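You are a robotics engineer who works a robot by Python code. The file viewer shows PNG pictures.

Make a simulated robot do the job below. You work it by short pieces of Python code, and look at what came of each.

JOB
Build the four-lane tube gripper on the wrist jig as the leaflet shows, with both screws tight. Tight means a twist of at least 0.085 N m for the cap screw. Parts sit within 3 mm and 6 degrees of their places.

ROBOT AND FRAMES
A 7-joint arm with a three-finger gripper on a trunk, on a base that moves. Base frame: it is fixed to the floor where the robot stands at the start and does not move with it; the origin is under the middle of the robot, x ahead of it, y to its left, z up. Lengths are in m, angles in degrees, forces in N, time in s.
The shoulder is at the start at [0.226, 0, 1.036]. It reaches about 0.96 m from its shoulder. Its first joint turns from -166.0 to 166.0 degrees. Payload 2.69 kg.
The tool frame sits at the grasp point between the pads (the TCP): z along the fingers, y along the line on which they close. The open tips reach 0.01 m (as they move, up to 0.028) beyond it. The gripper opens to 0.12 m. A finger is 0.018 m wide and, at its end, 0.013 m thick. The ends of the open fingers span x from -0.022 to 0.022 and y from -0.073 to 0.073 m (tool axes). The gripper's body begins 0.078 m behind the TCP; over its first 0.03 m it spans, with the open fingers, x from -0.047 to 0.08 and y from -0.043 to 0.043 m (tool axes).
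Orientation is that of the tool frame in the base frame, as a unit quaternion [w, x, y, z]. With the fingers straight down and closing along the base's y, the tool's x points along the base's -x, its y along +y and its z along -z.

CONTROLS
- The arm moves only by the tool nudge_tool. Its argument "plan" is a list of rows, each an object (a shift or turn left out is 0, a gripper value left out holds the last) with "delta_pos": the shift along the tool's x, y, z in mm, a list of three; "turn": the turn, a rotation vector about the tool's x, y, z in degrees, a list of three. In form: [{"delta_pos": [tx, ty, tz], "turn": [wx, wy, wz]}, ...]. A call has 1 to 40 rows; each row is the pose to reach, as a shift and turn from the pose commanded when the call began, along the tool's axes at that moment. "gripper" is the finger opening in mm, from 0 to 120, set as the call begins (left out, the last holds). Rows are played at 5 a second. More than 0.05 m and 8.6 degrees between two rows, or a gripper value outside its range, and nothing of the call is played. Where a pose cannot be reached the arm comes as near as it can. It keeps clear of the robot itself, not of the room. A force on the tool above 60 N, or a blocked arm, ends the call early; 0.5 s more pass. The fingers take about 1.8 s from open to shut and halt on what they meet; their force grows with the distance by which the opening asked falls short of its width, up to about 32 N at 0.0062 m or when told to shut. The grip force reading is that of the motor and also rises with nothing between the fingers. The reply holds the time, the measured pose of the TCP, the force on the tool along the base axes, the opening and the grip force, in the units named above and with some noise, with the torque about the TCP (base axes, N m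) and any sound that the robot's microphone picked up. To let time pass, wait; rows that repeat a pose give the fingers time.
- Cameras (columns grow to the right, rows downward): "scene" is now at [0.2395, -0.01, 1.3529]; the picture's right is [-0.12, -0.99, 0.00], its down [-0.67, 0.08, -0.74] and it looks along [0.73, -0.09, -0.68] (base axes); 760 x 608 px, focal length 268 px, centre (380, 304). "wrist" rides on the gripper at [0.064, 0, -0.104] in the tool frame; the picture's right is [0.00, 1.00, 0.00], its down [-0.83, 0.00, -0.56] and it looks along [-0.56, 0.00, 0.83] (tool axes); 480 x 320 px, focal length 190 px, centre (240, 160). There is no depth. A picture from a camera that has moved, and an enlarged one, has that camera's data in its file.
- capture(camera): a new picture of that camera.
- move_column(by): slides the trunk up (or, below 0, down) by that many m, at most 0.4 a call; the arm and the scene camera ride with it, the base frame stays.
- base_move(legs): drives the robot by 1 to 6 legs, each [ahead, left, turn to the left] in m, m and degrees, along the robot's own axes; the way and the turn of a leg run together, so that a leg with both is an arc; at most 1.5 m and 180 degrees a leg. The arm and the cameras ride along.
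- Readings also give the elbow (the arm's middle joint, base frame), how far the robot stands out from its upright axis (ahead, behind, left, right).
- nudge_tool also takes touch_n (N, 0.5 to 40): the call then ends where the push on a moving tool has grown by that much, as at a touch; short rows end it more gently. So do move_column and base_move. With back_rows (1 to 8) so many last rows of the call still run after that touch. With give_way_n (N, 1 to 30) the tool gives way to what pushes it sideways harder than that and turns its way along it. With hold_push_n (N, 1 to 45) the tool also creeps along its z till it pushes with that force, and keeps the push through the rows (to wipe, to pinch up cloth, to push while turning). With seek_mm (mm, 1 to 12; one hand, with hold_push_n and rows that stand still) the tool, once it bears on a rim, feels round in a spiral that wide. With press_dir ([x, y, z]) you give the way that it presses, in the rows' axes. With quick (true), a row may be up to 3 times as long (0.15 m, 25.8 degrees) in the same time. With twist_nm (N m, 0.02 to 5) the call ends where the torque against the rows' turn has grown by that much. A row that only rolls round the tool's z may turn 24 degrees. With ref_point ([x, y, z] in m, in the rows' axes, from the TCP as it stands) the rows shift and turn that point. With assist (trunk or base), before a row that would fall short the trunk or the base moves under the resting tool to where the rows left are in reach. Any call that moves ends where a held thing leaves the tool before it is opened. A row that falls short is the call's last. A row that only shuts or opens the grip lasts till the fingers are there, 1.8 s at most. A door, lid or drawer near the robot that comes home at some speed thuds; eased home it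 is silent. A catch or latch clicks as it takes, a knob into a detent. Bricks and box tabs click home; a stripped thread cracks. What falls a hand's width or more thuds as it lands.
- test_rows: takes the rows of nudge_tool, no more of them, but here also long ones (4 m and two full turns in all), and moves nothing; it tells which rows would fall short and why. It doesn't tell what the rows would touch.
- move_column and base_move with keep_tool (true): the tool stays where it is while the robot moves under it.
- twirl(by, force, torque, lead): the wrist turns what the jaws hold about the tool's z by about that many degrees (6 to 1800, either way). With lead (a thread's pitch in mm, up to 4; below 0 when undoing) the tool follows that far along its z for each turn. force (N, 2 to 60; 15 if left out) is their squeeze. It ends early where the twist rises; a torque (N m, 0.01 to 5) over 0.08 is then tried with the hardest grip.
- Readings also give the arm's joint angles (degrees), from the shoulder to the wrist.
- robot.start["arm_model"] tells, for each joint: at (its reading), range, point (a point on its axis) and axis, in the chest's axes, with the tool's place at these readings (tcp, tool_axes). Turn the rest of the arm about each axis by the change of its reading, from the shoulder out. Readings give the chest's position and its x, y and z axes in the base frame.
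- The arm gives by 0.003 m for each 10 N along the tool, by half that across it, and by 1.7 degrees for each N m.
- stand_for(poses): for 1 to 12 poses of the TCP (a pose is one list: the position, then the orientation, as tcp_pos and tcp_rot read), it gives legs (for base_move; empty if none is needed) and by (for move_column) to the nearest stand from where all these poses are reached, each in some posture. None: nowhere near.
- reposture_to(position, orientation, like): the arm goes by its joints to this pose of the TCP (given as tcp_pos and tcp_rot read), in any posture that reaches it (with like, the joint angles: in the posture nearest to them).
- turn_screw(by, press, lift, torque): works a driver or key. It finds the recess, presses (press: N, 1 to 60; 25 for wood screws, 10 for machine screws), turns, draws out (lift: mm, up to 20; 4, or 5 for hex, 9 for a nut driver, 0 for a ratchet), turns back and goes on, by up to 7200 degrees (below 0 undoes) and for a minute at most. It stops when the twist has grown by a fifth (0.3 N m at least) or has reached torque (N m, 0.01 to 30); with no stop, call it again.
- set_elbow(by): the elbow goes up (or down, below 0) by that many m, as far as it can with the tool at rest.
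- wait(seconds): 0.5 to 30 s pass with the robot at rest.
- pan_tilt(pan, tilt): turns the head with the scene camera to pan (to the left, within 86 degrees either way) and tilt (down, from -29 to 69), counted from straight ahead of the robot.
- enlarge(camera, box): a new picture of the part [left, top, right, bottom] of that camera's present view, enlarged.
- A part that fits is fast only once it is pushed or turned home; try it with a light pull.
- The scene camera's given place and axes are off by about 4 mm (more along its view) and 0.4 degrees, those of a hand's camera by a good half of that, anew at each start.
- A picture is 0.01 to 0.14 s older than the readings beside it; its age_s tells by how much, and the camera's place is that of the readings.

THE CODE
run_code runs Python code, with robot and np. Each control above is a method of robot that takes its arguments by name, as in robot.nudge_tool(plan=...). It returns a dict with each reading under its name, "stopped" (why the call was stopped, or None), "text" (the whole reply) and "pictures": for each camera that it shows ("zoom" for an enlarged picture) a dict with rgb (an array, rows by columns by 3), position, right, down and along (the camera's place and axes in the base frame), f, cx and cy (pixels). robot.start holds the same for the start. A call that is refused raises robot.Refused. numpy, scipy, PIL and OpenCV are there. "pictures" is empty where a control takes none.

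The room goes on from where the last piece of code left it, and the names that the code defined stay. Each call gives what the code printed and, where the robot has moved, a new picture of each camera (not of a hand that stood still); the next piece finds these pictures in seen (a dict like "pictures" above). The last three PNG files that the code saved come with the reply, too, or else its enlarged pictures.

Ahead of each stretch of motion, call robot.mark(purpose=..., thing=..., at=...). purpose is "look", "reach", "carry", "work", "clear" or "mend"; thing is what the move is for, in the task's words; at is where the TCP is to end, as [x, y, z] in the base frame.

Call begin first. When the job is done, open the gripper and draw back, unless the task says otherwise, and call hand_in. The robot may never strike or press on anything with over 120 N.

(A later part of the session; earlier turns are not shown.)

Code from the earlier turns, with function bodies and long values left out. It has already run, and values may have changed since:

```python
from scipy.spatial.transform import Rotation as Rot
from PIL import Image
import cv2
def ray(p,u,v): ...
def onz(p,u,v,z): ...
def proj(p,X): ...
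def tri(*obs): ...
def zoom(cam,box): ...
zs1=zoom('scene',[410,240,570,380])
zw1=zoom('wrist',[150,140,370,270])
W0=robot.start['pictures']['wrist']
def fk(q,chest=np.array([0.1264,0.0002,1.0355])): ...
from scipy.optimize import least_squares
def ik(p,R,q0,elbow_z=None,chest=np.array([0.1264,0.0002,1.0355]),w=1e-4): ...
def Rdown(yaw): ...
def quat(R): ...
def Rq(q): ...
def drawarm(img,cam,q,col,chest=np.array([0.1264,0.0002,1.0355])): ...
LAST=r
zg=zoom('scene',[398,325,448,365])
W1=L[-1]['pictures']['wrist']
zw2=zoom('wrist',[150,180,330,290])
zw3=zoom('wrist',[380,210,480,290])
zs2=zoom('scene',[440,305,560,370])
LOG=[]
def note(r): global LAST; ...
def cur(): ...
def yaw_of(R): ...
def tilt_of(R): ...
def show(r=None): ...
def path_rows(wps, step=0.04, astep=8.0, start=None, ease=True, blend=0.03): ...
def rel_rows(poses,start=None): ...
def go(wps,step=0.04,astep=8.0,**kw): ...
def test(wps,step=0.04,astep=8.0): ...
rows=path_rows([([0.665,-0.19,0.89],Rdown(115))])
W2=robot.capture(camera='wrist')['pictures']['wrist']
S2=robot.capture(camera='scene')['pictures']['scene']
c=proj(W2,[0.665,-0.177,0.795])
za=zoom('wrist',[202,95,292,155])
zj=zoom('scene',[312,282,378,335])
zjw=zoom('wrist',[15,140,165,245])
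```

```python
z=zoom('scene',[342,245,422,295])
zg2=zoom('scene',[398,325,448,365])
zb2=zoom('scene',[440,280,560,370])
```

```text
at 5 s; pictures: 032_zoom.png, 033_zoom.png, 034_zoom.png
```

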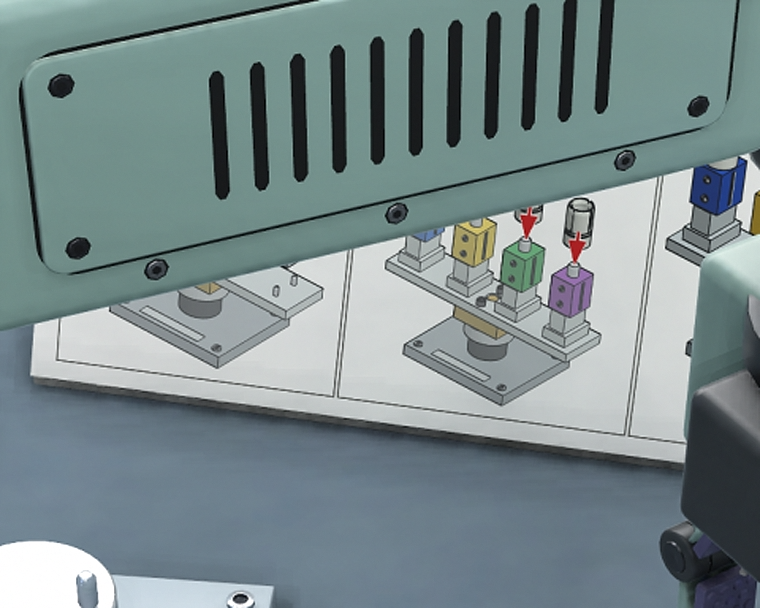

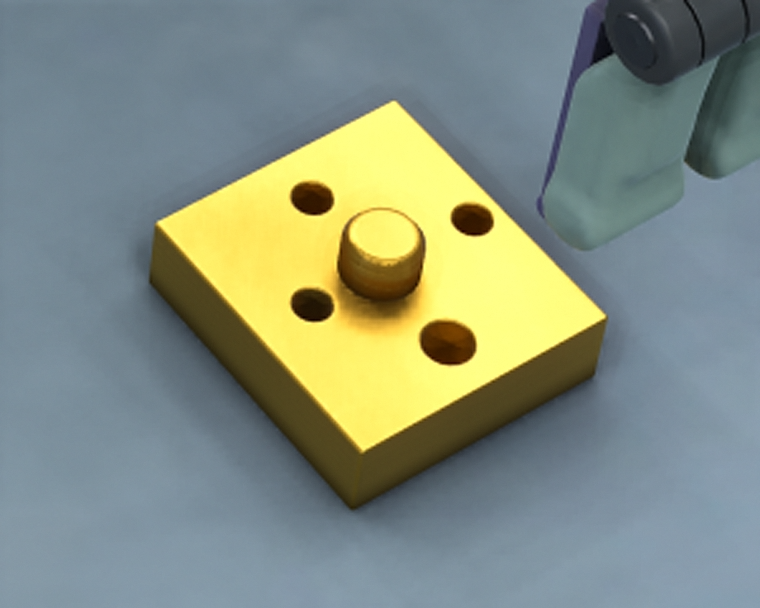

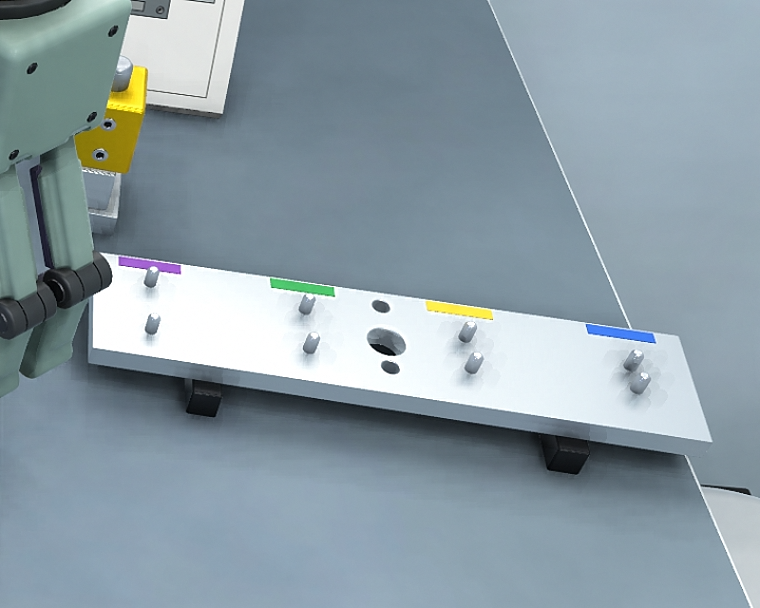

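```python
from scipy.sparse import lil_matrix
OBS=[]
def addobs(pic,kind,pts,sig=1.5):
    for n,uv in pts.items(): OBS.append((pic,kind,n,np.array(uv,float),sig))
def camR(p):
    M=np.array([p['right'],p['down'],p['along']]).T
    u,s,vt=np.linalg.svd(M); return u@vt
CAL={'s':np.zeros(6),'w':np.zeros(6)}
def fix(p,kind,extra=None,cal=None):
    c=(CAL if cal is None else cal)[kind]
    if extra is not None:c=c+extra
    R=camR(p);R2=R@Rot.from_rotvec(c[3:]).as_matrix()
    return dict(position=np.array(p['position'])+R@c[:3],right=R2[:,0],down=R2[:,1],along=R2[:,2],f=p['f'],cx=p['cx'],cy=p['cy'],rgb=p.get('rgb'))
PTS={};POSE={}
def pkey(p): return tuple(np.round(p['position'],4))+tuple(np.round(p['along'],4))
CONS=[]
def bundle(verbose=True,sp=0.0005,sr=0.1):
    names=sorted({o[2] for o in OBS}); keys=sorted({pkey(o[0]) for o in OBS})
    X0=[]
    for n in names:
        ob=[(fix(o[0],o[1]),*o[3]) for o in OBS if o[2]==n]
        if n in PTS: X0.append(PTS[n])
        elif len({pkey(o[0]) for o in ob})>1 and max(np.linalg.norm(a[0]['position']-ob[0][0]['position']) for a in ob)>0.03: X0.append(tri(*ob)[0])
        else: X0.append(onz(*ob[0],0.80))
    ni={n:i for i,n in enumerate(names)};ki={k:i for i,k in enumerate(keys)}
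    pre=[(camR(o[0]),np.array(o[0]['position']),ki[pkey(o[0])],ni[o[2]]) for o in OBS]
    Rc=np.array([p[0] for p in pre]);Pc=np.array([p[1] for p in pre]);K=np.array([p[2] for p in pre]);N=np.array([p[3] for p in pre])
    isw=np.array([o[1]=='w' for o in OBS]);F=np.array([o[0]['f'] for o in OBS]);C=np.array([[o[0]['cx'],o[0]['cy']] for o in OBS]);UV=np.array([o[3] for o in OBS]);SG=np.array([o[4] for o in OBS])
    nk=len(keys)
    def rep(x):
        E=x[12:12+6*nk].reshape(-1,6);X=x[12+6*nk:].reshape(-1,3)
        c=np.where(isw[:,None],x[6:12],x[:6])+E[K]
        d=np.einsum('nji,nj->ni',Rc,X[N]-Pc)-c[:,:3]
        d=Rot.from_rotvec(c[:,3:]).inv().apply(d)
        return C+F[:,None]*d[:,:2]/d[:,2:]-UV,E,X
    def f(x):
        e,E,X=rep(x)
        out=[(e/SG[:,None]).ravel(),x[:3]/[.004,.004,.006],x[3:6]/np.radians(.4),x[6:9]/[.0022,.0022,.003],x[9:12]/np.radians(.25),(E[:,:3]/sp).ravel(),(E[:,3:]/np.radians(sr)).ravel()]
        D={n:X[i] for n,i in ni.items()}
        for c in CONS: out.append(np.atleast_1d(c(D)))
        out.append((X-np.array(X0)).ravel()/0.3)
        return np.concatenate(out)
    x0=np.concatenate([CAL['s'],CAL['w'],np.zeros(6*nk),np.ravel(X0)])
    s=least_squares(f,x0,x_scale=1e-3,loss='soft_l1',f_scale=2.0)
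    e,E,X=rep(s.x);CAL['s']=s.x[:6];CAL['w']=s.x[6:12]
    cov=np.linalg.inv(s.jac.T@s.jac);sd=np.sqrt(np.diag(cov))
    for n,i in ni.items():PTS[n]=X[i]
    for k,i in ki.items():POSE[k]=E[i]
    for k,a in (('s',0),('w',6)): print(k,'mm',(CAL[k][:3]*1000).round(2),'+-',(sd[a:a+3]*1000).round(2),'deg',np.degrees(CAL[k][3:]).round(2),'+-',np.degrees(sd[a+3:a+6]).round(2))
    print('rms px',np.sqrt((e**2).mean()).round(2),'worst',[(OBS[i][2],OBS[i][1],e[i].round(1)) for i in np.argsort(-np.abs(e/SG[:,None]).max(1))[:4]])
    if verbose:
        for n,i in ni.items():
            if verbose is True or n.startswith(verbose): print(n,X[i].round(4),(sd[12+6*nk+3*i:12+6*nk+3*i+3]*1000).round(1))
def level(*ns,s=0.0002): CONS.append(lambda D:np.array([D[n][2]-D[ns[0]][2] for n in ns[1:]])/s)
addobs(zg,'s',dict(Aa=(390,127),Ab=(600,345),Ac=(358,478),Ad=(153,249),Abig=(443,369),Asmall=(308,225),As1=(467,246),As2=(308,331),Ab0=(589,402),Ac0=(349,535),Ad0=(147,309)),2)
addobs(zg2,'s',dict(Aa=(395,100),Ab=(606,318),Ac=(363,452),Ad=(158,222),Abig=(448,342),Asmall=(312,198),As1=(472,219),As2=(312,304),Ab0=(594,376),Ac0=(353,509),Ad0=(151,282)),2)
addobs(za,'w',dict(Aa=(89,50),Ab=(400,54),Ac=(370,298),Ad=(101,295),Abig=(334,185),Asmall=(147,182),As1=(244,82),As2=(238,248),Aa0=(96,24),Ab0=(388,26)),1.2)
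addobs(zw1,'w',dict(Ab=(266,128),Ac=(307,121),Ad=(320,153),Aa=(282,165),Bh=(129,153),BFL=(225,160),BBL=(210,188),BFR=(37,114),BBR=(31,146),Ytop=(195,250)),1.2)
addobs(zj,'s',dict(JsBL=(220,190),JsBR=(635,220),JsFL=(131,438),JsFR=(581,473),JBL=(195,170),JBR=(676,204),JFR=(618,513),JFL=(84,468),Jbig=(302,178),Jsmall=(449,190)),2)
addobs(zjw,'w',dict(JsBR=(150,55),JsBL=(96,211),JsFL=(296,287),Jsmall=(163,259),Jbig=(141,304),JBR=(130,23),JBL=(74,210)),1.5)
addobs(zw3,'w',dict(JsFR=(340,113),JsBR=(230,222),JFR=(329,97),Jsmall=(465,281)),2)
addobs(zs1,'s',dict(Bh=(425,400),Bhb=(422,375),Bhf=(428,417),BBL=(226,339),BFL=(223,404),BBR=(625,396),BFR=(647,468),Ytop=(243,212)))
addobs(zs2,'s',dict(Bh=(381,274),Bhb=(376,238),Bhf=(385,299),BBL=(90,184),BFL=(89,281)))
addobs(zb2,'s',dict(Bh=(386,342),Bhb=(381,306),Bhf=(390,367),BFL=(92,347),BBR=(679,336),BFR=(712,441)))
addobs(zw2,'w',dict(Bh=(227,185),Bhf=(229,172),BFL=(422,170),BFR=(31,146)))
level('Aa','Ab','Ac','Ad','Abig','Asmall','As1','As2');level('Aa0','Ab0','Ac0','Ad0');level('JsBL','JsBR','JsFL','JsFR');level('JBL','JBR','JFL','JFR');level('Bh','Bhb','Bhf','BBL','BFL','BBR','BFR')
for k in 'abcd': CONS.append(lambda D,k=k:(D['A'+k][:2]-D['A'+k+'0'][:2])/0.0002)
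bundle()
```

```text
s mm [ 1.42  3.23 -3.93] +- [2.38 3.   4.06] deg [-0.38  0.02  0.21] +- [0.22 0.23 0.18]
w mm [ 1.65  0.44 -0.21] +- [1.17 1.72 2.18] deg [-0.11  0.18  0.05] +- [0.14 0.14 0.18]
rms px 0.78 worst [('Ab', 'w', array([1.9, 7.9])), ('Ac', 'w', array([0.6, 2.2])), ('BBL', 'w', array([-0.5, -1.3])), ('BFL', 's', array([1.3, 0.1]))]
Aa [ 0.6825 -0.1807  0.8163] [1.3 0.9 3. ]
Aa0 [ 0.6825 -0.1807  0.8006] [1.3 0.9 3.1]
Ab [ 0.6321 -0.204   0.8163] [1.  0.8 3. ]
Ab0 [ 0.6321 -0.2042  0.8006] [1.  0.8 3.1]
Abig [ 0.6302 -0.1768  0.8164] [1.  0.8 3. ]
Ac [ 0.6108 -0.1579  0.8163] [0.9 0.8 3. ]
Ac0 [ 0.6109 -0.158   0.8006] [0.9 0.8 3.1]
Ad [ 0.661  -0.1347  0.8163] [1.2 0.9 3. ]
Ad0 [ 0.661  -0.1347  0.8005] [1.2 0.9 3.1]
As1 [ 0.655  -0.1873  0.8164] [1.1 0.9 3. ]
As2 [ 0.6407 -0.1566  0.8164] [1.  0.8 3. ]
Asmall [ 0.6629 -0.1618  0.8163] [1.2 0.9 3. ]
BBL [ 0.7182 -0.2747  0.8237] [2.2 1.3 3.1]
BBR [ 0.6417 -0.4972  0.8237] [2.2 2.3 3.1]
BFL [ 0.6655 -0.2565  0.8237] [1.8 1.  3.1]
BFR [ 0.5896 -0.4787  0.8237] [2.  2.2 3.1]
Bh [ 0.6536 -0.3768  0.8237] [2.  1.6 3.1]
Bhb [ 0.6728 -0.3837  0.8237] [2.1 1.7 3.1]
Bhf [ 0.6406 -0.3724  0.8237] [1.9 1.6 3.1]
JBL [0.8587 0.0697 0.8113] [2.9 2.5 3.1]
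JBR [ 0.8296 -0.0549  0.8113] [2.5 1.7 3.1]
JFL [0.7534 0.0944 0.8113] [2.3 2.5 3.1]
JFR [ 0.7231 -0.0307  0.8114] [1.8 1.6 3.1]
Jbig [0.7957 0.0371 0.8603] [2.3 2.1 2.9]
JsBL [0.8483 0.063  0.8128] [2.8 2.5 3.1]
JsBR [ 0.8227 -0.0437  0.8128] [2.4 1.7 3.1]
JsFL [0.7608 0.0834 0.8128] [2.2 2.4 3.1]
JsFR [ 0.7356 -0.0231  0.8128] [1.9 1.6 3.1]
Jsmall [0.7871 0.0023 0.8603] [2.2 1.9 2.9]
Ytop [ 0.7731 -0.2939  0.8802] [4.2 2.1 4.1]
at 5 s; pictures: none, as the robot has not moved
```

```python
CMD=None
def meas(): return np.array(LAST['tcp_pos'],float),Rq(LAST['tcp_rot'])
def cur(): return CMD if CMD is not None else meas()
def extra_text(r):
    ex=[l for l in r['text'].split('\n') if l.split(':')[0] not in ('t','tcp_pos','tcp_rot','wrist_force','torque','opening','gripper_force','joint angles','elbow','trunk travel left (down, up)','robot x, y, heading','stands out','chest position','chest axes','head pan, tilt',"joints allow a turn about the tool's z of")]
    if ex: print(ex)
def play(rows,**kw):
    global CMD
    p0,R0=cur()
    r=note(robot.nudge_tool(plan=rows,**kw)); show(r); extra_text(r)
    tgt=(p0+R0@np.array(rows[-1].get('delta_pos',[0,0,0]))/1000,R0@Rot.from_rotvec(np.radians(rows[-1].get('turn',[0,0,0]))).as_matrix())
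    m=meas()
    print('   meas-cmd mm',((m[0]-tgt[0])*1000).round(1),'deg',np.degrees(Rot.from_matrix(m[1]@tgt[1].T).as_rotvec()).round(2),'chest z',r['chest position'][2])
    r['cmd']=tgt
    CMD=tgt if (r['stopped'] is None and not any(k in kw for k in ('hold_push_n','give_way_n'))) else None
    return r
def go(wps,step=0.04,astep=8.0,**kw): return play(path_rows(wps,step,astep),**kw)
def snap(cam='wrist'): return robot.capture(camera=cam)['pictures'][cam]
def zoomat(X,w=90,cam='wrist',pic=None):
    pic=pic or snap(cam); c=proj(fix(pic,cam[0]),X); h=w*(2/3 if cam=='wrist' else 0.8)
    W,H=(480,320) if cam=='wrist' else (760,608)
    l=int(np.clip(round(c[0]-w/2),0,W-w));t=int(np.clip(round(c[1]-h/2),0,H-h))
    return zoom(cam,[l,t,l+w,t+int(round(h))])
AC=np.mean([PTS[k] for k in ('Aa','Ab','Ac','Ad')],0)
d=PTS['Ab']-PTS['Aa']+PTS['Ac']-PTS['Ad'];ayaw=np.degrees(np.arctan2(d[1],d[0]))%360-90;print(AC,ayaw)
robot.mark(purpose='reach',thing='brass adapter',at=[AC[0],AC[1],0.829])
r=go([([AC[0],AC[1],0.85],Rdown(ayaw))],step=0.025,gripper=74)
za2=zoomat(AC,132)
zf=zoom('wrist',[150,80,330,200])
```

```text
[ 0.6466 -0.1693  0.8163] 114.81596957222285
t 6.2 p [0.6491, -0.1712, 0.8491] yaw 114.75 tilt [ 0. -0.] F [-0.4, 0.6, 0.7] T [0.01, -0.03, 0.03] open 0.0738 gf 0.0 q [-34.7, 100.2, 88.9, 112.6, 80.3, 87.0, -12.5] stopped None
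   meas-cmd mm [ 2.5 -1.9 -0.9] deg [-0.    0.   -0.07] chest z 1.0319
at 6 s; pictures: scene, wrist, 037_zoom.png, 038_zoom.png
```

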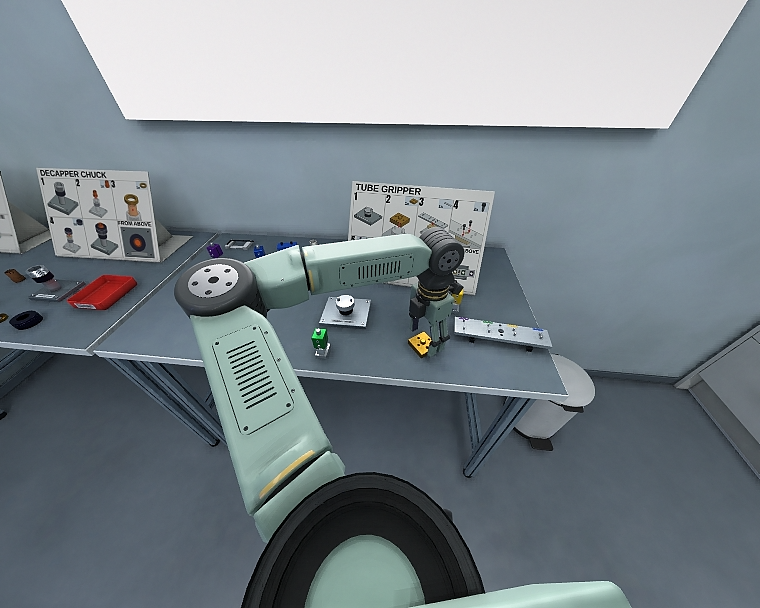

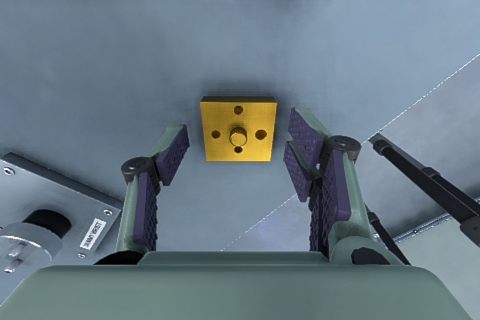

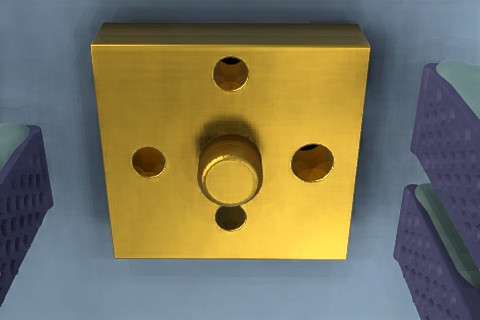

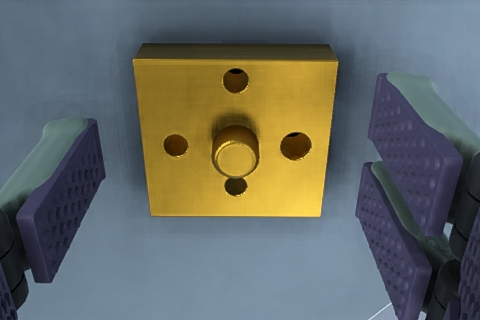

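```python
MNT=None
ang=np.radians(33.8)
RM=np.array([[0,1,0],[-np.cos(ang),0,-np.sin(ang)],[-np.sin(ang),0,np.cos(ang)]]).T; PM=np.array([0.064,0,-0.104])
def tool_from_cam(p):
    R=camR(p)@RM.T; return np.array(p['position'])-R@PM,R
for p in (W0,W1,W2,za2):
    a,R=tool_from_cam(p);print(a,yaw_of(R),tilt_of(R))
print(seen['wrist']['position'],r['pictures'].keys(), [v['position'] for v in r['pictures'].values()])
addobs(za2,'w',dict(Aa=(92,44),Ab=(370,47),Ac=(346,259),Ad=(114,258),Abig=(312,163),Asmall=(149,162),As1=(231,74),Aa0=(103,22),Ab0=(359,24)),1.0)
zjw2=zoom('wrist',[0,140,150,280])
def toolcam(p):
    q=dict(p);q.update(position=PM,right=RM[:,0],down=RM[:,1],along=RM[:,2]);return fix(q,'w')
def ony(p,u,v,y):
    o,d=ray(p,u,v);return o+d*(y-o[1])/d[1]
bundle('A')
T=toolcam(zf)
for u,v,s in ((93,118,-1),(105,176,-1),(379,73,1),(368,138,1),(366,162,1),(356,216,1)): print(ony(T,u,v,s*0.0369))
```

```text
[ 0.3333 -0.2969  1.0871] 0.21398993388637752 [ 0.04 -0.05]
[ 0.43   -0.3204  0.9044] -12.777771321469077 [-0.21  0.14]
[ 0.6631 -0.182   0.8912] 115.49166916489304 [ 0.08 -0.13]
[ 0.6504 -0.1708  0.8483] 115.18316829025116 [ 0.16 -0.01]
[ 0.6773 -0.2287  0.9524] dict_keys([]) []
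s mm [ 0.72  3.25 -4.66] +- [2.33 2.95 3.81] deg [-0.37  0.02  0.26] +- [0.21 0.22 0.18]
w mm [ 2.02  0.35 -0.28] +- [1.13 1.68 2.16] deg [-0.09  0.19  0.07] +- [0.14 0.14 0.18]
rms px 0.76 worst [('Ab', 'w', array([1.9, 8. ])), ('Ac', 'w', array([0.7, 2.2])), ('BBL', 'w', array([-0.5, -1.2])), ('Aa', 'w', array([-0.9,  0.5]))]
Aa [ 0.6829 -0.1803  0.8159] [1.2 0.9 2.8]
Aa0 [ 0.683  -0.1802  0.8001] [1.2 0.9 2.9]
Ab [ 0.6325 -0.2035  0.8158] [1.  0.8 2.8]
Ab0 [ 0.6325 -0.2036  0.8001] [1.  0.8 2.9]
Abig [ 0.6306 -0.1762  0.816 ] [0.9 0.8 2.8]
Ac [ 0.6111 -0.1573  0.8159] [0.9 0.8 2.8]
Ac0 [ 0.6112 -0.1573  0.8001] [0.9 0.8 2.9]
Ad [ 0.6615 -0.134   0.8159] [1.1 0.9 2.8]
Ad0 [ 0.6614 -0.134   0.8001] [1.1 0.9 2.9]
As1 [ 0.6553 -0.1868  0.816 ] [1.1 0.8 2.8]
As2 [ 0.6411 -0.156   0.8159] [1.  0.8 2.8]
Asmall [ 0.6632 -0.1612  0.8159] [1.1 0.9 2.8]
[ 0.0092 -0.0369  0.0228]
[-0.0097 -0.0369  0.0247]
[0.0227 0.0369 0.019 ]
[0.0047 0.0369 0.0198]
[-0.0017  0.0369  0.0181]
[-0.0205  0.0369  0.0197]
at 6 s; pictures: 040_zoom.png
```

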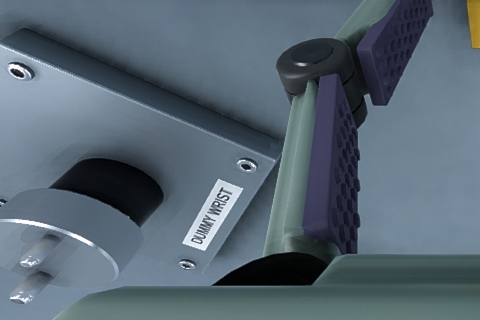

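```python
PAIRS=[(robot.start,W0),(LOG[0],W1),(LOG[1],W2),(LOG[2],za2)]
def mount():
    global RM,PM
    Ps=[];Rs=[]
    for r,p in PAIRS:
        R=Rq(r['tcp_rot']);Ps.append(R.T@(p['position']-np.array(r['tcp_pos'])));Rs.append(R.T@camR(p))
    PM=np.mean(Ps,0);RM=Rot.from_matrix(np.array(Rs)).mean().as_matrix()
    return np.array(Ps)*1000,np.degrees([Rot.from_matrix(RM.T@x).as_rotvec() for x in Rs])
print(*mount(),PM,RM,sep='\n')
AC=np.mean([PTS[k] for k in ('Aa','Ab','Ac','Ad')],0)
a,R=tool_from_cam(za2);print(a,AC)
tgt=np.array([AC[0],AC[1],0.8285])
dl=tgt-(a+meas()[0])/2;print(dl)
p0,R0=cur()
r=go([(p0+dl,R0)],step=0.012,touch_n=5)
w=snap();PAIRS.append((r,w));print(tool_from_cam(w)[0])
za3=zoomat(AC,156)
```

```text
[[  63.0017    0.774  -104.7   ]
 [  64.7033    0.0415 -103.0569]
 [  64.2775   -1.3257 -104.8569]
 [  64.0244   -1.5368 -103.3   ]]
[[-0.1084 -0.0338 -0.0069]
 [ 0.0467  0.0541 -0.0754]
 [ 0.0524  0.0368  0.2304]
 [ 0.0093 -0.057  -0.1482]]
[ 0.064  -0.0005 -0.104 ]
[[ 0.006  -0.8316 -0.5553]
 [ 1.      0.0051  0.0031]
 [ 0.0003 -0.5553  0.8316]]
[ 0.6502 -0.1708  0.8484] [ 0.647  -0.1688  0.8159]
[-0.0026  0.0022 -0.0203]
t 7.4 p [0.6455, -0.1679, 0.8296] yaw 114.91 tilt [ 0. -0.] F [0.1, 0.0, -0.1] T [-0.01, -0.02, 0.01] open 0.0738 gf 0.0 q [-35.2, 99.0, 91.0, 113.8, 82.2, 85.5, -13.0] stopped None
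   meas-cmd mm [ 1.5 -0.8 -0.1] deg [-0.    0.    0.09] chest z 1.0319
[ 0.6467 -0.1681  0.8283]
at 7 s; pictures: scene, wrist, 044_zoom.png
```

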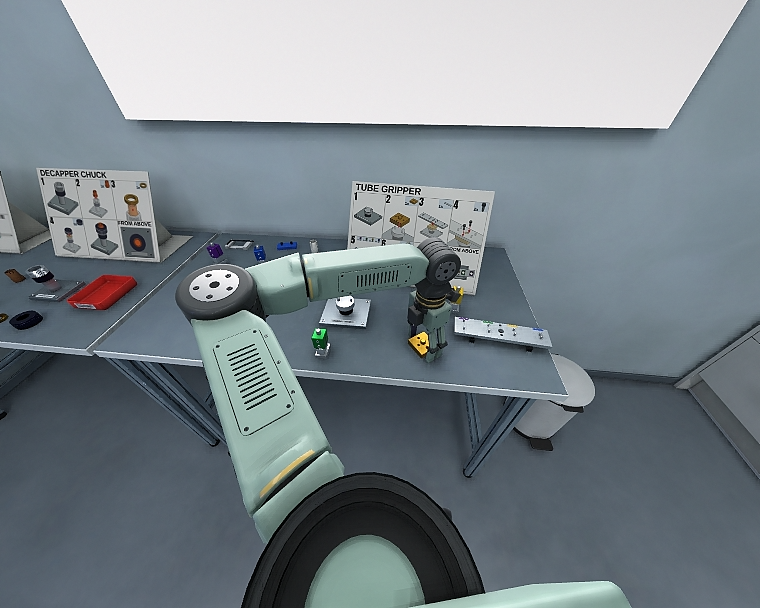

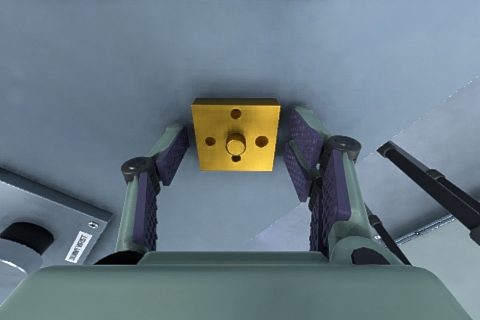

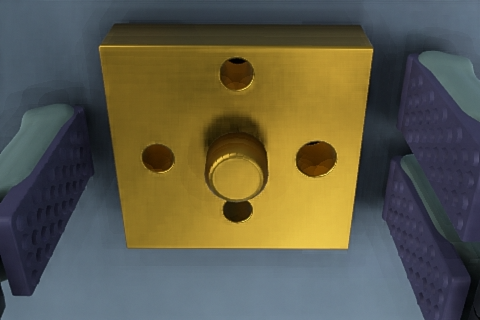

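```python
addobs(za3,'w',dict(Aa=(99,45),Ab=(373,48),Ac=(348,249),Ad=(126,248),Abig=(317,159),Asmall=(158,158),As1=(237,74),Aa0=(113,23),Ab0=(361,26)),1.0)
r=play([dict(delta_pos=[0,0,0])],gripper=0)
w=snap();PAIRS.append((r,w));print(tool_from_cam(w)[0])
za4=zoomat(AC,156)
```

```text
t 8.6 p [0.6454, -0.1679, 0.8297] yaw 114.91 tilt [0.16 0.03] F [-0.7, 0.3, 0.4] T [-0.03, 0.01, 0.0] open 0.056 gf 30.7 q [-35.2, 99.0, 90.9, 113.8, 82.3, 85.5, -13.1] stopped None
['mean force: [-0.3, -0.03, 0.11]']
   meas-cmd mm [ 1.4 -0.8 -0. ] deg [ 0.03 -0.16  0.09] chest z 1.0319
[ 0.6466 -0.1682  0.8285]
at 9 s; pictures: scene, wrist, 049_zoom.png
```

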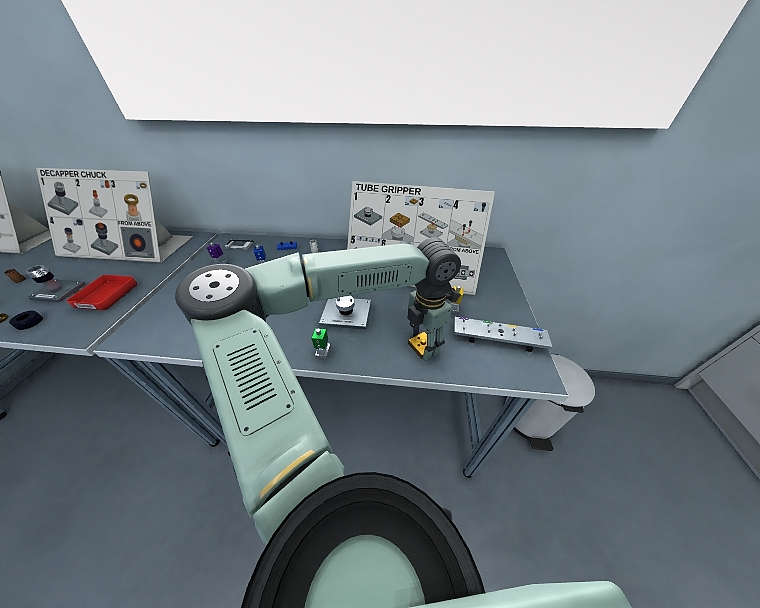

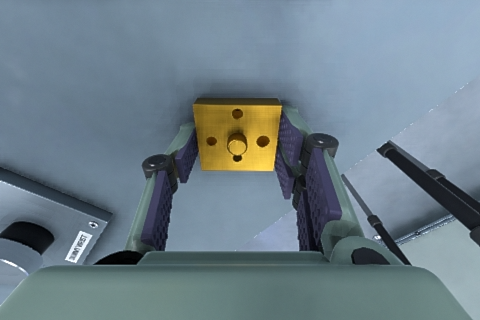

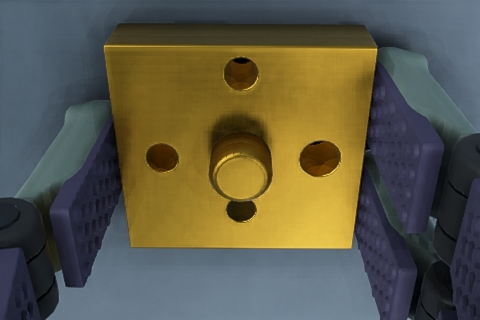

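```python
JC=(PTS['Jbig']+PTS['Jsmall'])/2; JY=-13.4
def fwd(yaw): return np.array([np.cos(np.radians(yaw)),np.sin(np.radians(yaw)),0])
def lft(yaw): return fwd(yaw+90)
UP=np.array([0,0,1.])
robot.mark(purpose='carry',thing='brass adapter',at=[JC[0],JC[1],0.877])
p0,R0=cur()
h=JC-0.075*fwd(JY);h[2]=0.918
r=go([(p0+UP*0.05,R0),([0.68,-0.07,0.918],Rdown(50)),(h,Rdown(JY))])
w=snap();PAIRS.append((r,w));print(tool_from_cam(w)[0])
zj3=zoomat(JC-UP*0.02,180)
zj4=zoomat(JC-UP*0.005,78)
```

```text
t 10.5 p [0.6637, -0.1227, 0.8986] yaw 84.00 tilt [-0.1 -0.4] F [-0.5, 0.1, 0.2] T [-0.02, -0.03, 0.0] open 0.004 gf 1.8 q [-41.4, 100.8, 81.8, 111.0, 76.7, 93.3, 25.2] stopped stopped in row 8: the held thing left the tool; the commanded pose is now the measured one
['stopped in row 8: the held thing left the tool; the commanded pose is now the measured one']
   meas-cmd mm [ -55.5 -160.6  -19.4] deg [-0.21  0.42 97.4 ] chest z 1.0319
[ 0.6652 -0.1219  0.9009]
at 10 s; pictures: scene, wrist, 054_zoom.png, 056_zoom.png
```

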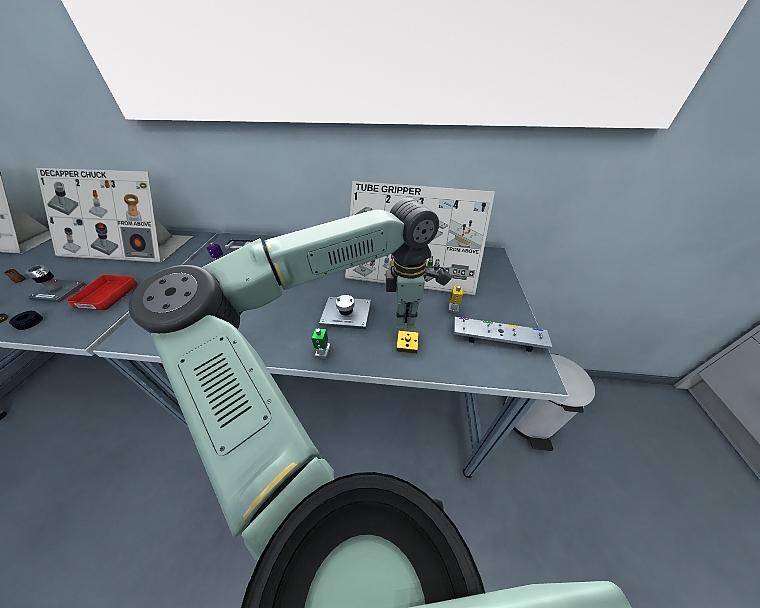

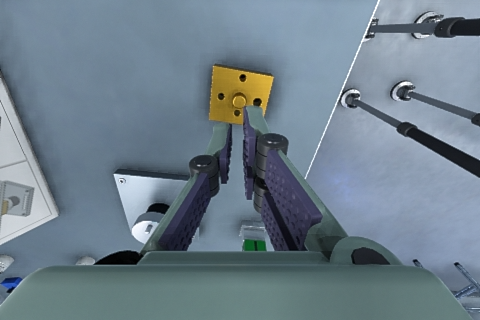

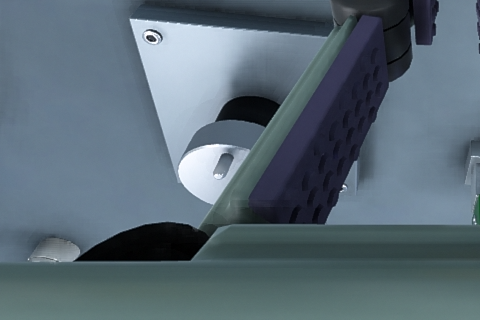

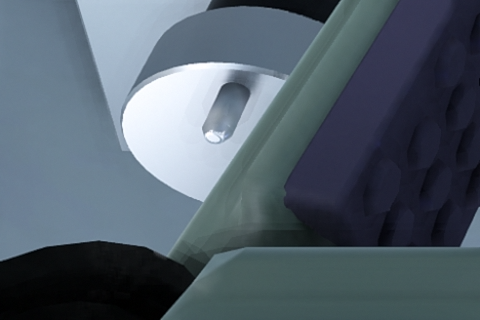

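```python
def big(p,s=2,box=None):
    a=p['rgb'] if box is None else p['rgb'][box[1]:box[3],box[0]:box[2]]
    return cv2.resize(np.ascontiguousarray(a),None,fx=s,fy=s,interpolation=cv2.INTER_CUBIC)
def gam(a,g=0.7): return (255*(a/255.)**g).astype(np.uint8)
Image.fromarray(gam(np.vstack([big(za3),big(za4)]))).save('a.png')
zc=zoom('wrist',[165,85,315,215])
Image.fromarray(gam(big(zc))).save('b.png')
zsf=zoom('scene',[372,280,447,360])
Image.fromarray(zsf['rgb']).save('c.png')
print(r['text'])
```

```text
t: 10.5
tcp_pos: [0.6637, -0.1227, 0.8986]
tcp_rot: [-0.003, -0.669, 0.743, -0.002]
wrist_force: [-0.5, 0.1, 0.2]
torque: [-0.02, -0.03, 0.0]
opening: 0.004
gripper_force: 1.8
joint angles: [-41.4, 100.8, 81.8, 111.0, 76.7, 93.3, 25.2]
elbow: [0.5131, 0.2069, 1.1028]
joints allow a turn about the tool's z of: [150.0, -200.0]
trunk travel left (down, up): [-0.609, 0.005]
robot x, y, heading: [0.0017, -0.0014, 0.0]
stands out: [0.71, 0.306, 0.306, 0.306]
chest position: [0.1249, 0.0009, 1.0319]
chest axes: [[1.0, 0.0, 0.0], [0.0, 1.0, -0.0002], [0.0, 0.0002, 1.0]]
head pan, tilt: [-6.9, 42.5]
stopped in row 8: the held thing left the tool; the commanded pose is now the measured one
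at 10 s; pictures: a.png, b.png, c.png
```

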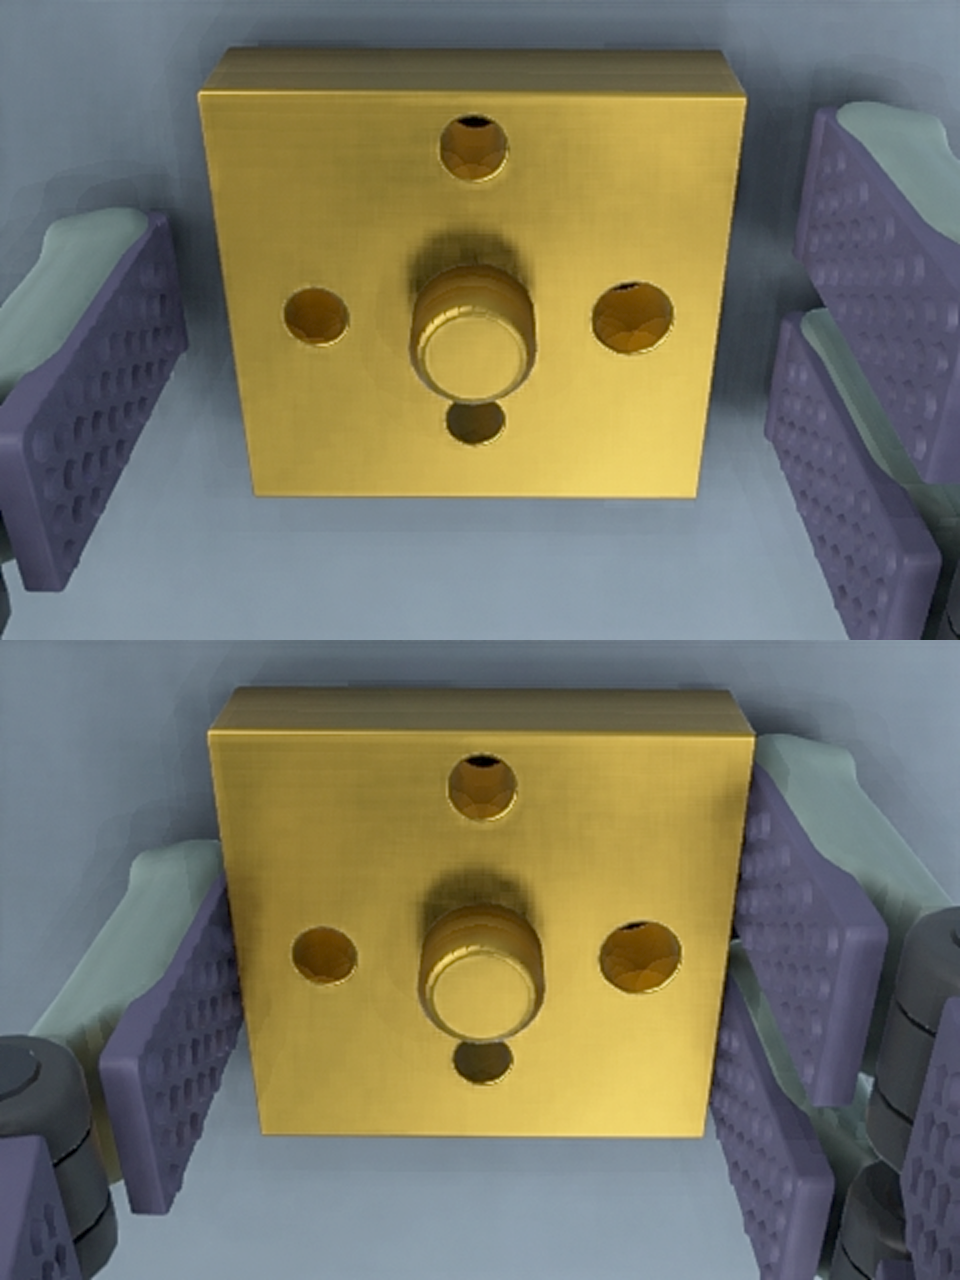

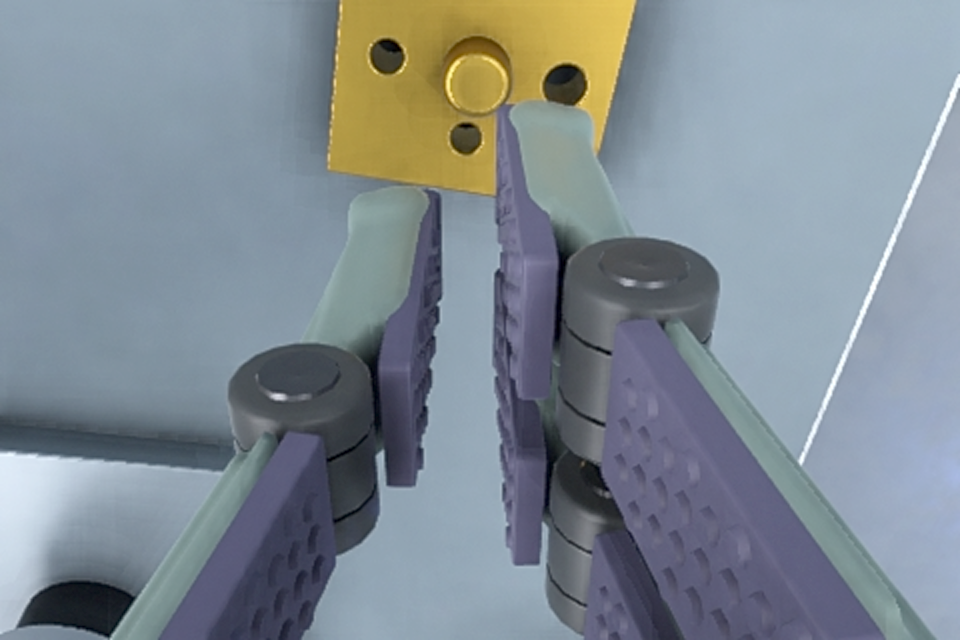

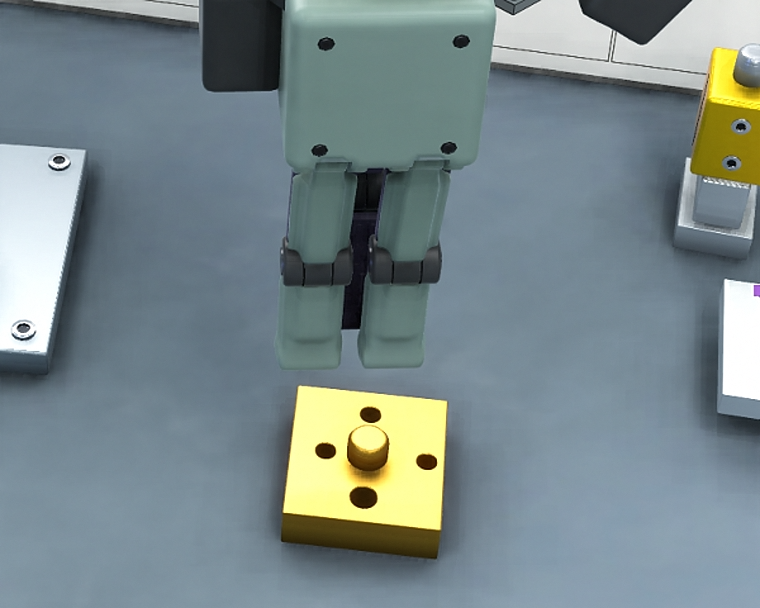

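```python
t=robot.test_rows(plan=[dict(delta_pos=[0,0,1])]);print(t.keys(),t['text'])
def onx(p,u,v,x):
    o,d=ray(p,u,v);return o+d*(x-o[0])/d[0]
CAL['w'][0]=0.0014
T=toolcam(zc)
print('closed: left tip, base',onx(T,220,96,0.009),onx(T,208,183,0.009),' right tip, base',onx(T,250,53,0.022),onx(T,262,130,0.022))
T=toolcam(za3)
print('74: left tip, base',onx(T,82,107,0.009),onx(T,12,220,0.009),' right tip',onx(T,409,55,0.022))
T=toolcam(za4)
print('56: left base',onx(T,69,214,0.009),' right base',onx(T,426,148,0.022))
print('adapter top in tool',[onz(T,u,v,0.0125) for u,v in ((104,46),(377,48),(351,248),(131,247))])
zan=zoom('wrist',[195,58,294,124])
print(zan['position'],w['position'])
```

```text
dict_keys(['stopped', 'text', 'every row is in reach', 'pictures']) every row is in reach
closed: left tip, base [ 0.009  -0.0042  0.0242] [ 0.009  -0.0052 -0.0219]  right tip, base [0.022  0.0044 0.0236] [ 0.022   0.0057 -0.0228]
74: left tip, base [ 0.009  -0.0371  0.0224] [ 0.009  -0.0378 -0.0241]  right tip [0.022  0.0366 0.0214]
56: left base [ 0.009  -0.0288 -0.0223]  right base [ 0.022   0.029  -0.0228]
adapter top in tool [array([ 0.0265, -0.0277,  0.0125]), array([0.0264, 0.0273, 0.0125]), array([-0.0242,  0.0273,  0.0125]), array([-0.0241, -0.0276,  0.0125])]
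[ 0.6593 -0.185   1.0053] [ 0.6593 -0.185   1.0053]
at 10 s; pictures: scene, wrist, 061_zoom.png
```

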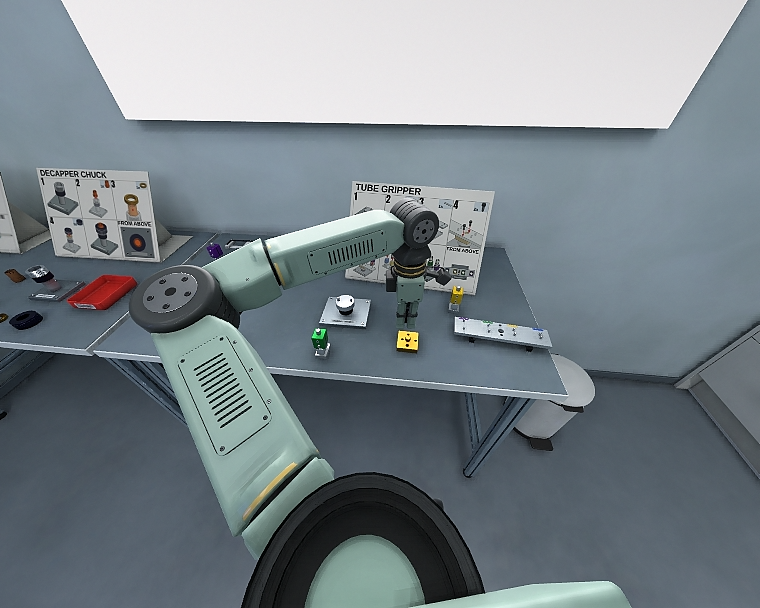

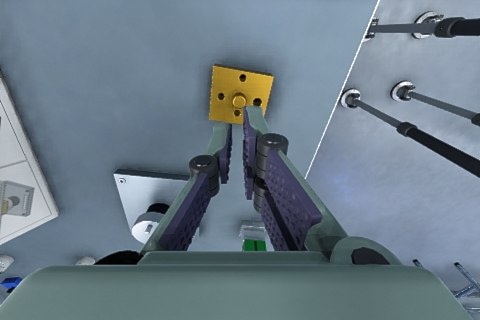

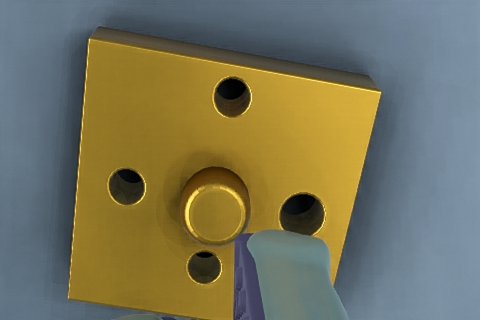

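```python
addobs(zan,'w',dict(Na=(89,38),Nb=(381,92),Nd=(68,298),Nbig=(302,214),Nsmall=(127,186),Ns1=(232,96),Ns2=(204,267)),1.2)
addobs(zsf,'s',dict(Na=(447,400),Nb=(441,531),Nc=(284,513),Nd=(299,386),Nbig=(363,497),Nsmall=(370,414),Ns1=(427,461),Ns2=(325,450),JsBR=(60,161),JsFR=(23,329),JBR=(87,150),JFR=(48,352),BBL=(724,280),BFL=(718,398),Ytop=(750,57)),1.5)
addobs(zj3,'w',dict(JsBR=(152,37),JBR=(130,18),Jsmall=(218,175)),1.2)
addobs(zj4,'w',dict(Jsmall=(215,135)),2.5)
addobs(zjw2,'w',dict(JsBR=(20,71),JsFR=(247,165),JsFL=(187,264),Jsmall=(29,262),Jbig=(18,299)),1.5)
OBS[:]=[o for o in OBS if not (o[0] is zw1 and o[2]=='Ab')]
level('Aa','Na','Nb','Nc','Nd','Nbig','Nsmall','Ns1','Ns2')
bundle(('N','J','Aa'))
NC=(PTS['Nb']+PTS['Nd'])/2;d=PTS['Nb']-PTS['Na']+PTS['Nc']-PTS['Nd'];nyaw=np.degrees(np.arctan2(d[1],d[0]))%360-90;print(NC,nyaw,np.linalg.norm(d)/2)
a,R=tool_from_cam(zan);print(a,yaw_of(R))
```

```text
s mm [-0.08  2.49 -7.6 ] +- [2.21 2.76 3.13] deg [-0.37  0.02  0.28] +- [0.19 0.2  0.15]
w mm [ 1.44 -0.78 -0.86] +- [0.87 1.55 2.16] deg [-0.11  0.11  0.12] +- [0.13 0.12 0.16]
rms px 0.57 worst [('Ac', 'w', array([1.2, 2.7])), ('BFL', 's', array([ 2.4, -2.1])), ('Ytop', 's', array([-1.8, -0.6])), ('JFR', 's', array([-0.8,  1.7]))]
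Aa [ 0.6845 -0.1806  0.8146] [0.9 0.8 2.6]
Aa0 [ 0.6846 -0.1805  0.7987] [0.9 0.8 2.7]
JBL [0.8628 0.072  0.8099] [2.  1.8 2.7]
JBR [ 0.8329 -0.0538  0.8099] [1.6 1.3 2.7]
JFL [0.7565 0.0971 0.8099] [1.7 1.7 2.8]
JFR [ 0.726  -0.0293  0.8099] [1.3 1.1 2.7]
Jbig [0.799  0.0391 0.8592] [1.5 1.5 2.6]
JsBL [0.8522 0.0653 0.8114] [1.8 1.8 2.7]
JsBR [ 0.826  -0.0425  0.8114] [1.5 1.3 2.7]
JsFL [0.7638 0.086  0.8114] [1.5 1.7 2.7]
JsFR [ 0.7379 -0.0215  0.8114] [1.2 1.2 2.7]
Jsmall [0.7903 0.0041 0.8591] [1.4 1.4 2.6]
Na [ 0.6826 -0.1649  0.8146] [0.9 0.8 2.6]
Nb [ 0.6282 -0.15    0.8146] [0.8 0.7 2.6]
Nbig [ 0.6447 -0.128   0.8146] [0.8 0.8 2.6]
Nc [ 0.6415 -0.1006  0.8146] [1.  0.9 2.6]
Nd [ 0.6961 -0.1151  0.8146] [0.9 0.9 2.6]
Ns1 [ 0.6569 -0.1522  0.8146] [0.8 0.8 2.6]
Ns2 [ 0.666  -0.1189  0.8146] [0.8 0.8 2.6]
Nsmall [ 0.6797 -0.1374  0.8146] [0.9 0.8 2.6]
[ 0.6622 -0.1326  0.8146] 74.87963183544099 0.056405443766640556
[ 0.6652 -0.1219  0.9009] 83.86295875840665
at 10 s; pictures: none, as the robot has not moved
```

```python
robot.mark(purpose='mend',thing='brass adapter',at=[NC[0],NC[1],0.824])
r=go([([NC[0],NC[1],0.87],Rdown(nyaw)),([NC[0],NC[1],0.836],Rdown(nyaw))],step=0.012,gripper=72)
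w=snap();PAIRS.append((r,w));a,R=tool_from_cam(w);print(a,yaw_of(R))
zan2=zoomat(NC,156)
```

```text
t 12.2 p [0.6622, -0.1329, 0.8364] yaw 75.21 tilt [0.09 0.07] F [0.3, 0.2, -0.6] T [0.02, 0.02, -0.04] open 0.0715 gf 0.1 q [-39.9, 96.4, 88.2, 113.1, 83.6, 89.2, 31.6] stopped None
   meas-cmd mm [ 0.1 -0.3  0.4] deg [ 0.07 -0.09  0.33] chest z 1.0319
[ 0.6622 -0.1306  0.8359] 75.04967170423113
at 12 s; pictures: scene, wrist, 066_zoom.png
```

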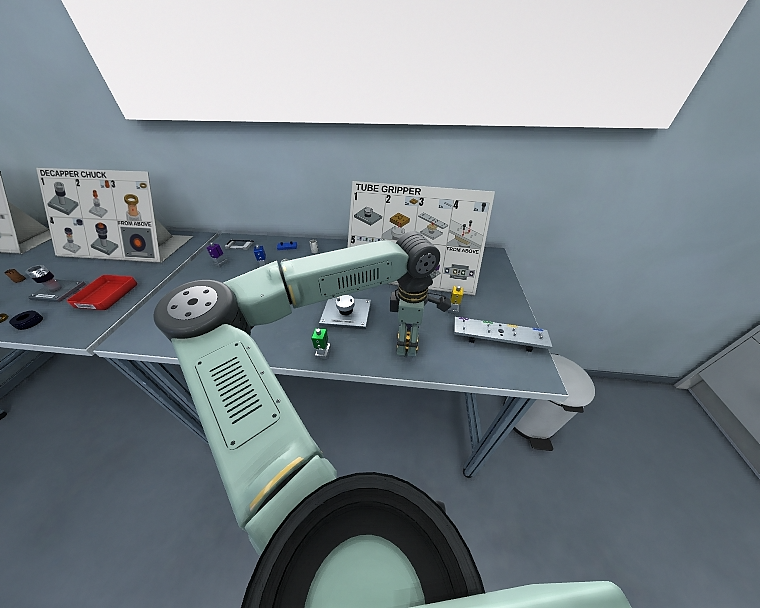

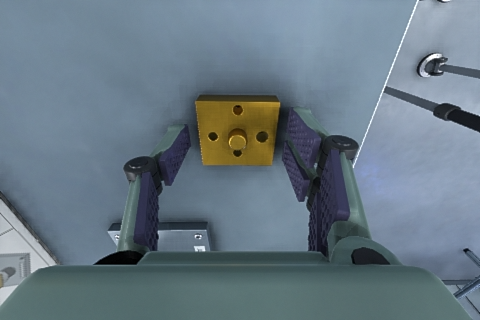

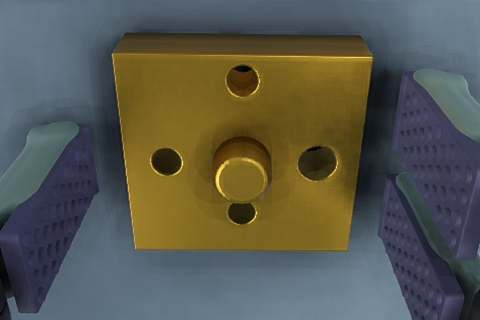

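```python
def pnp_level(T,uvs,model,z0):
    # level planar model in tool frame: x,y,z,rot
    model=np.array(model,float);uvs=np.array(uvs,float)
    def f(x):
        c,s=np.cos(x[3]),np.sin(x[3]);X=model@np.array([[c,s,0],[-s,c,0],[0,0,1]])+x[:3]
        return np.ravel([proj(T,p) for p in X]-uvs)
    s=least_squares(f,[0,0,z0,0],x_scale=[1e-3,1e-3,1e-3,1e-2]);return s.x[:3]*1000,np.degrees(s.x[3]),np.abs(s.fun).max()
AMOD=[(.0257,-.0282,0),(.0257,.0282,0),(-.0257,.0282,0),(-.0257,-.0282,0)]
print('now',pnp_level(toolcam(zan2),[(112,53),(372,56),(348,250),(135,249)],AMOD,0.02))
print('first grip',pnp_level(toolcam(za4),[(104,46),(377,48),(351,248),(131,247)],AMOD,0.02))
addobs(zan2,'w',dict(Na=(112,53),Nb=(372,56),Nc=(348,250),Nd=(135,249),Nbig=(317,163),Nsmall=(166,162),Ns1=(242,81)),1.0)
p0,R0=cur()
r=play([dict(delta_pos=[0,0,z]) for z in (4,8,10.5,12.5,14,15.5,17,18.5,20)],touch_n=3)
w=snap();PAIRS.append((r,w));a,R=tool_from_cam(w);print(a,yaw_of(R))
zan3=zoomat(NC,156)
```

```text
now (array([ 1.1532, -0.1727, 22.2029]), np.float64(0.2795832248350364), np.float64(0.6780727567791303))
first grip (array([ 1.0088, -0.3465, 15.2128]), np.float64(0.09460596484051528), np.float64(0.6682202239292678))
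t 13.8 p [0.6621, -0.1316, 0.8259] yaw 75.21 tilt [0.09 0.07] F [-1.0, -1.2, 1.0] T [-0.01, 0.03, 0.04] open 0.0715 gf 0.0 q [-40.0, 95.7, 89.3, 113.1, 84.6, 88.4, 31.7] stopped stopped in row 6: the force on the tool changed by as much as was asked; the commanded pose now lies on the row's line, as far along as the tool got
["stopped in row 6: the force on the tool changed by as much as was asked; the commanded pose now lies on the row's line, as far along as the tool got"]
   meas-cmd mm [-0.   1.   9.9] deg [ 0.07 -0.09  0.33] chest z 1.0319
[ 0.6629 -0.1301  0.8253] 75.0204384923047
at 14 s; pictures: scene, wrist, 071_zoom.png
```

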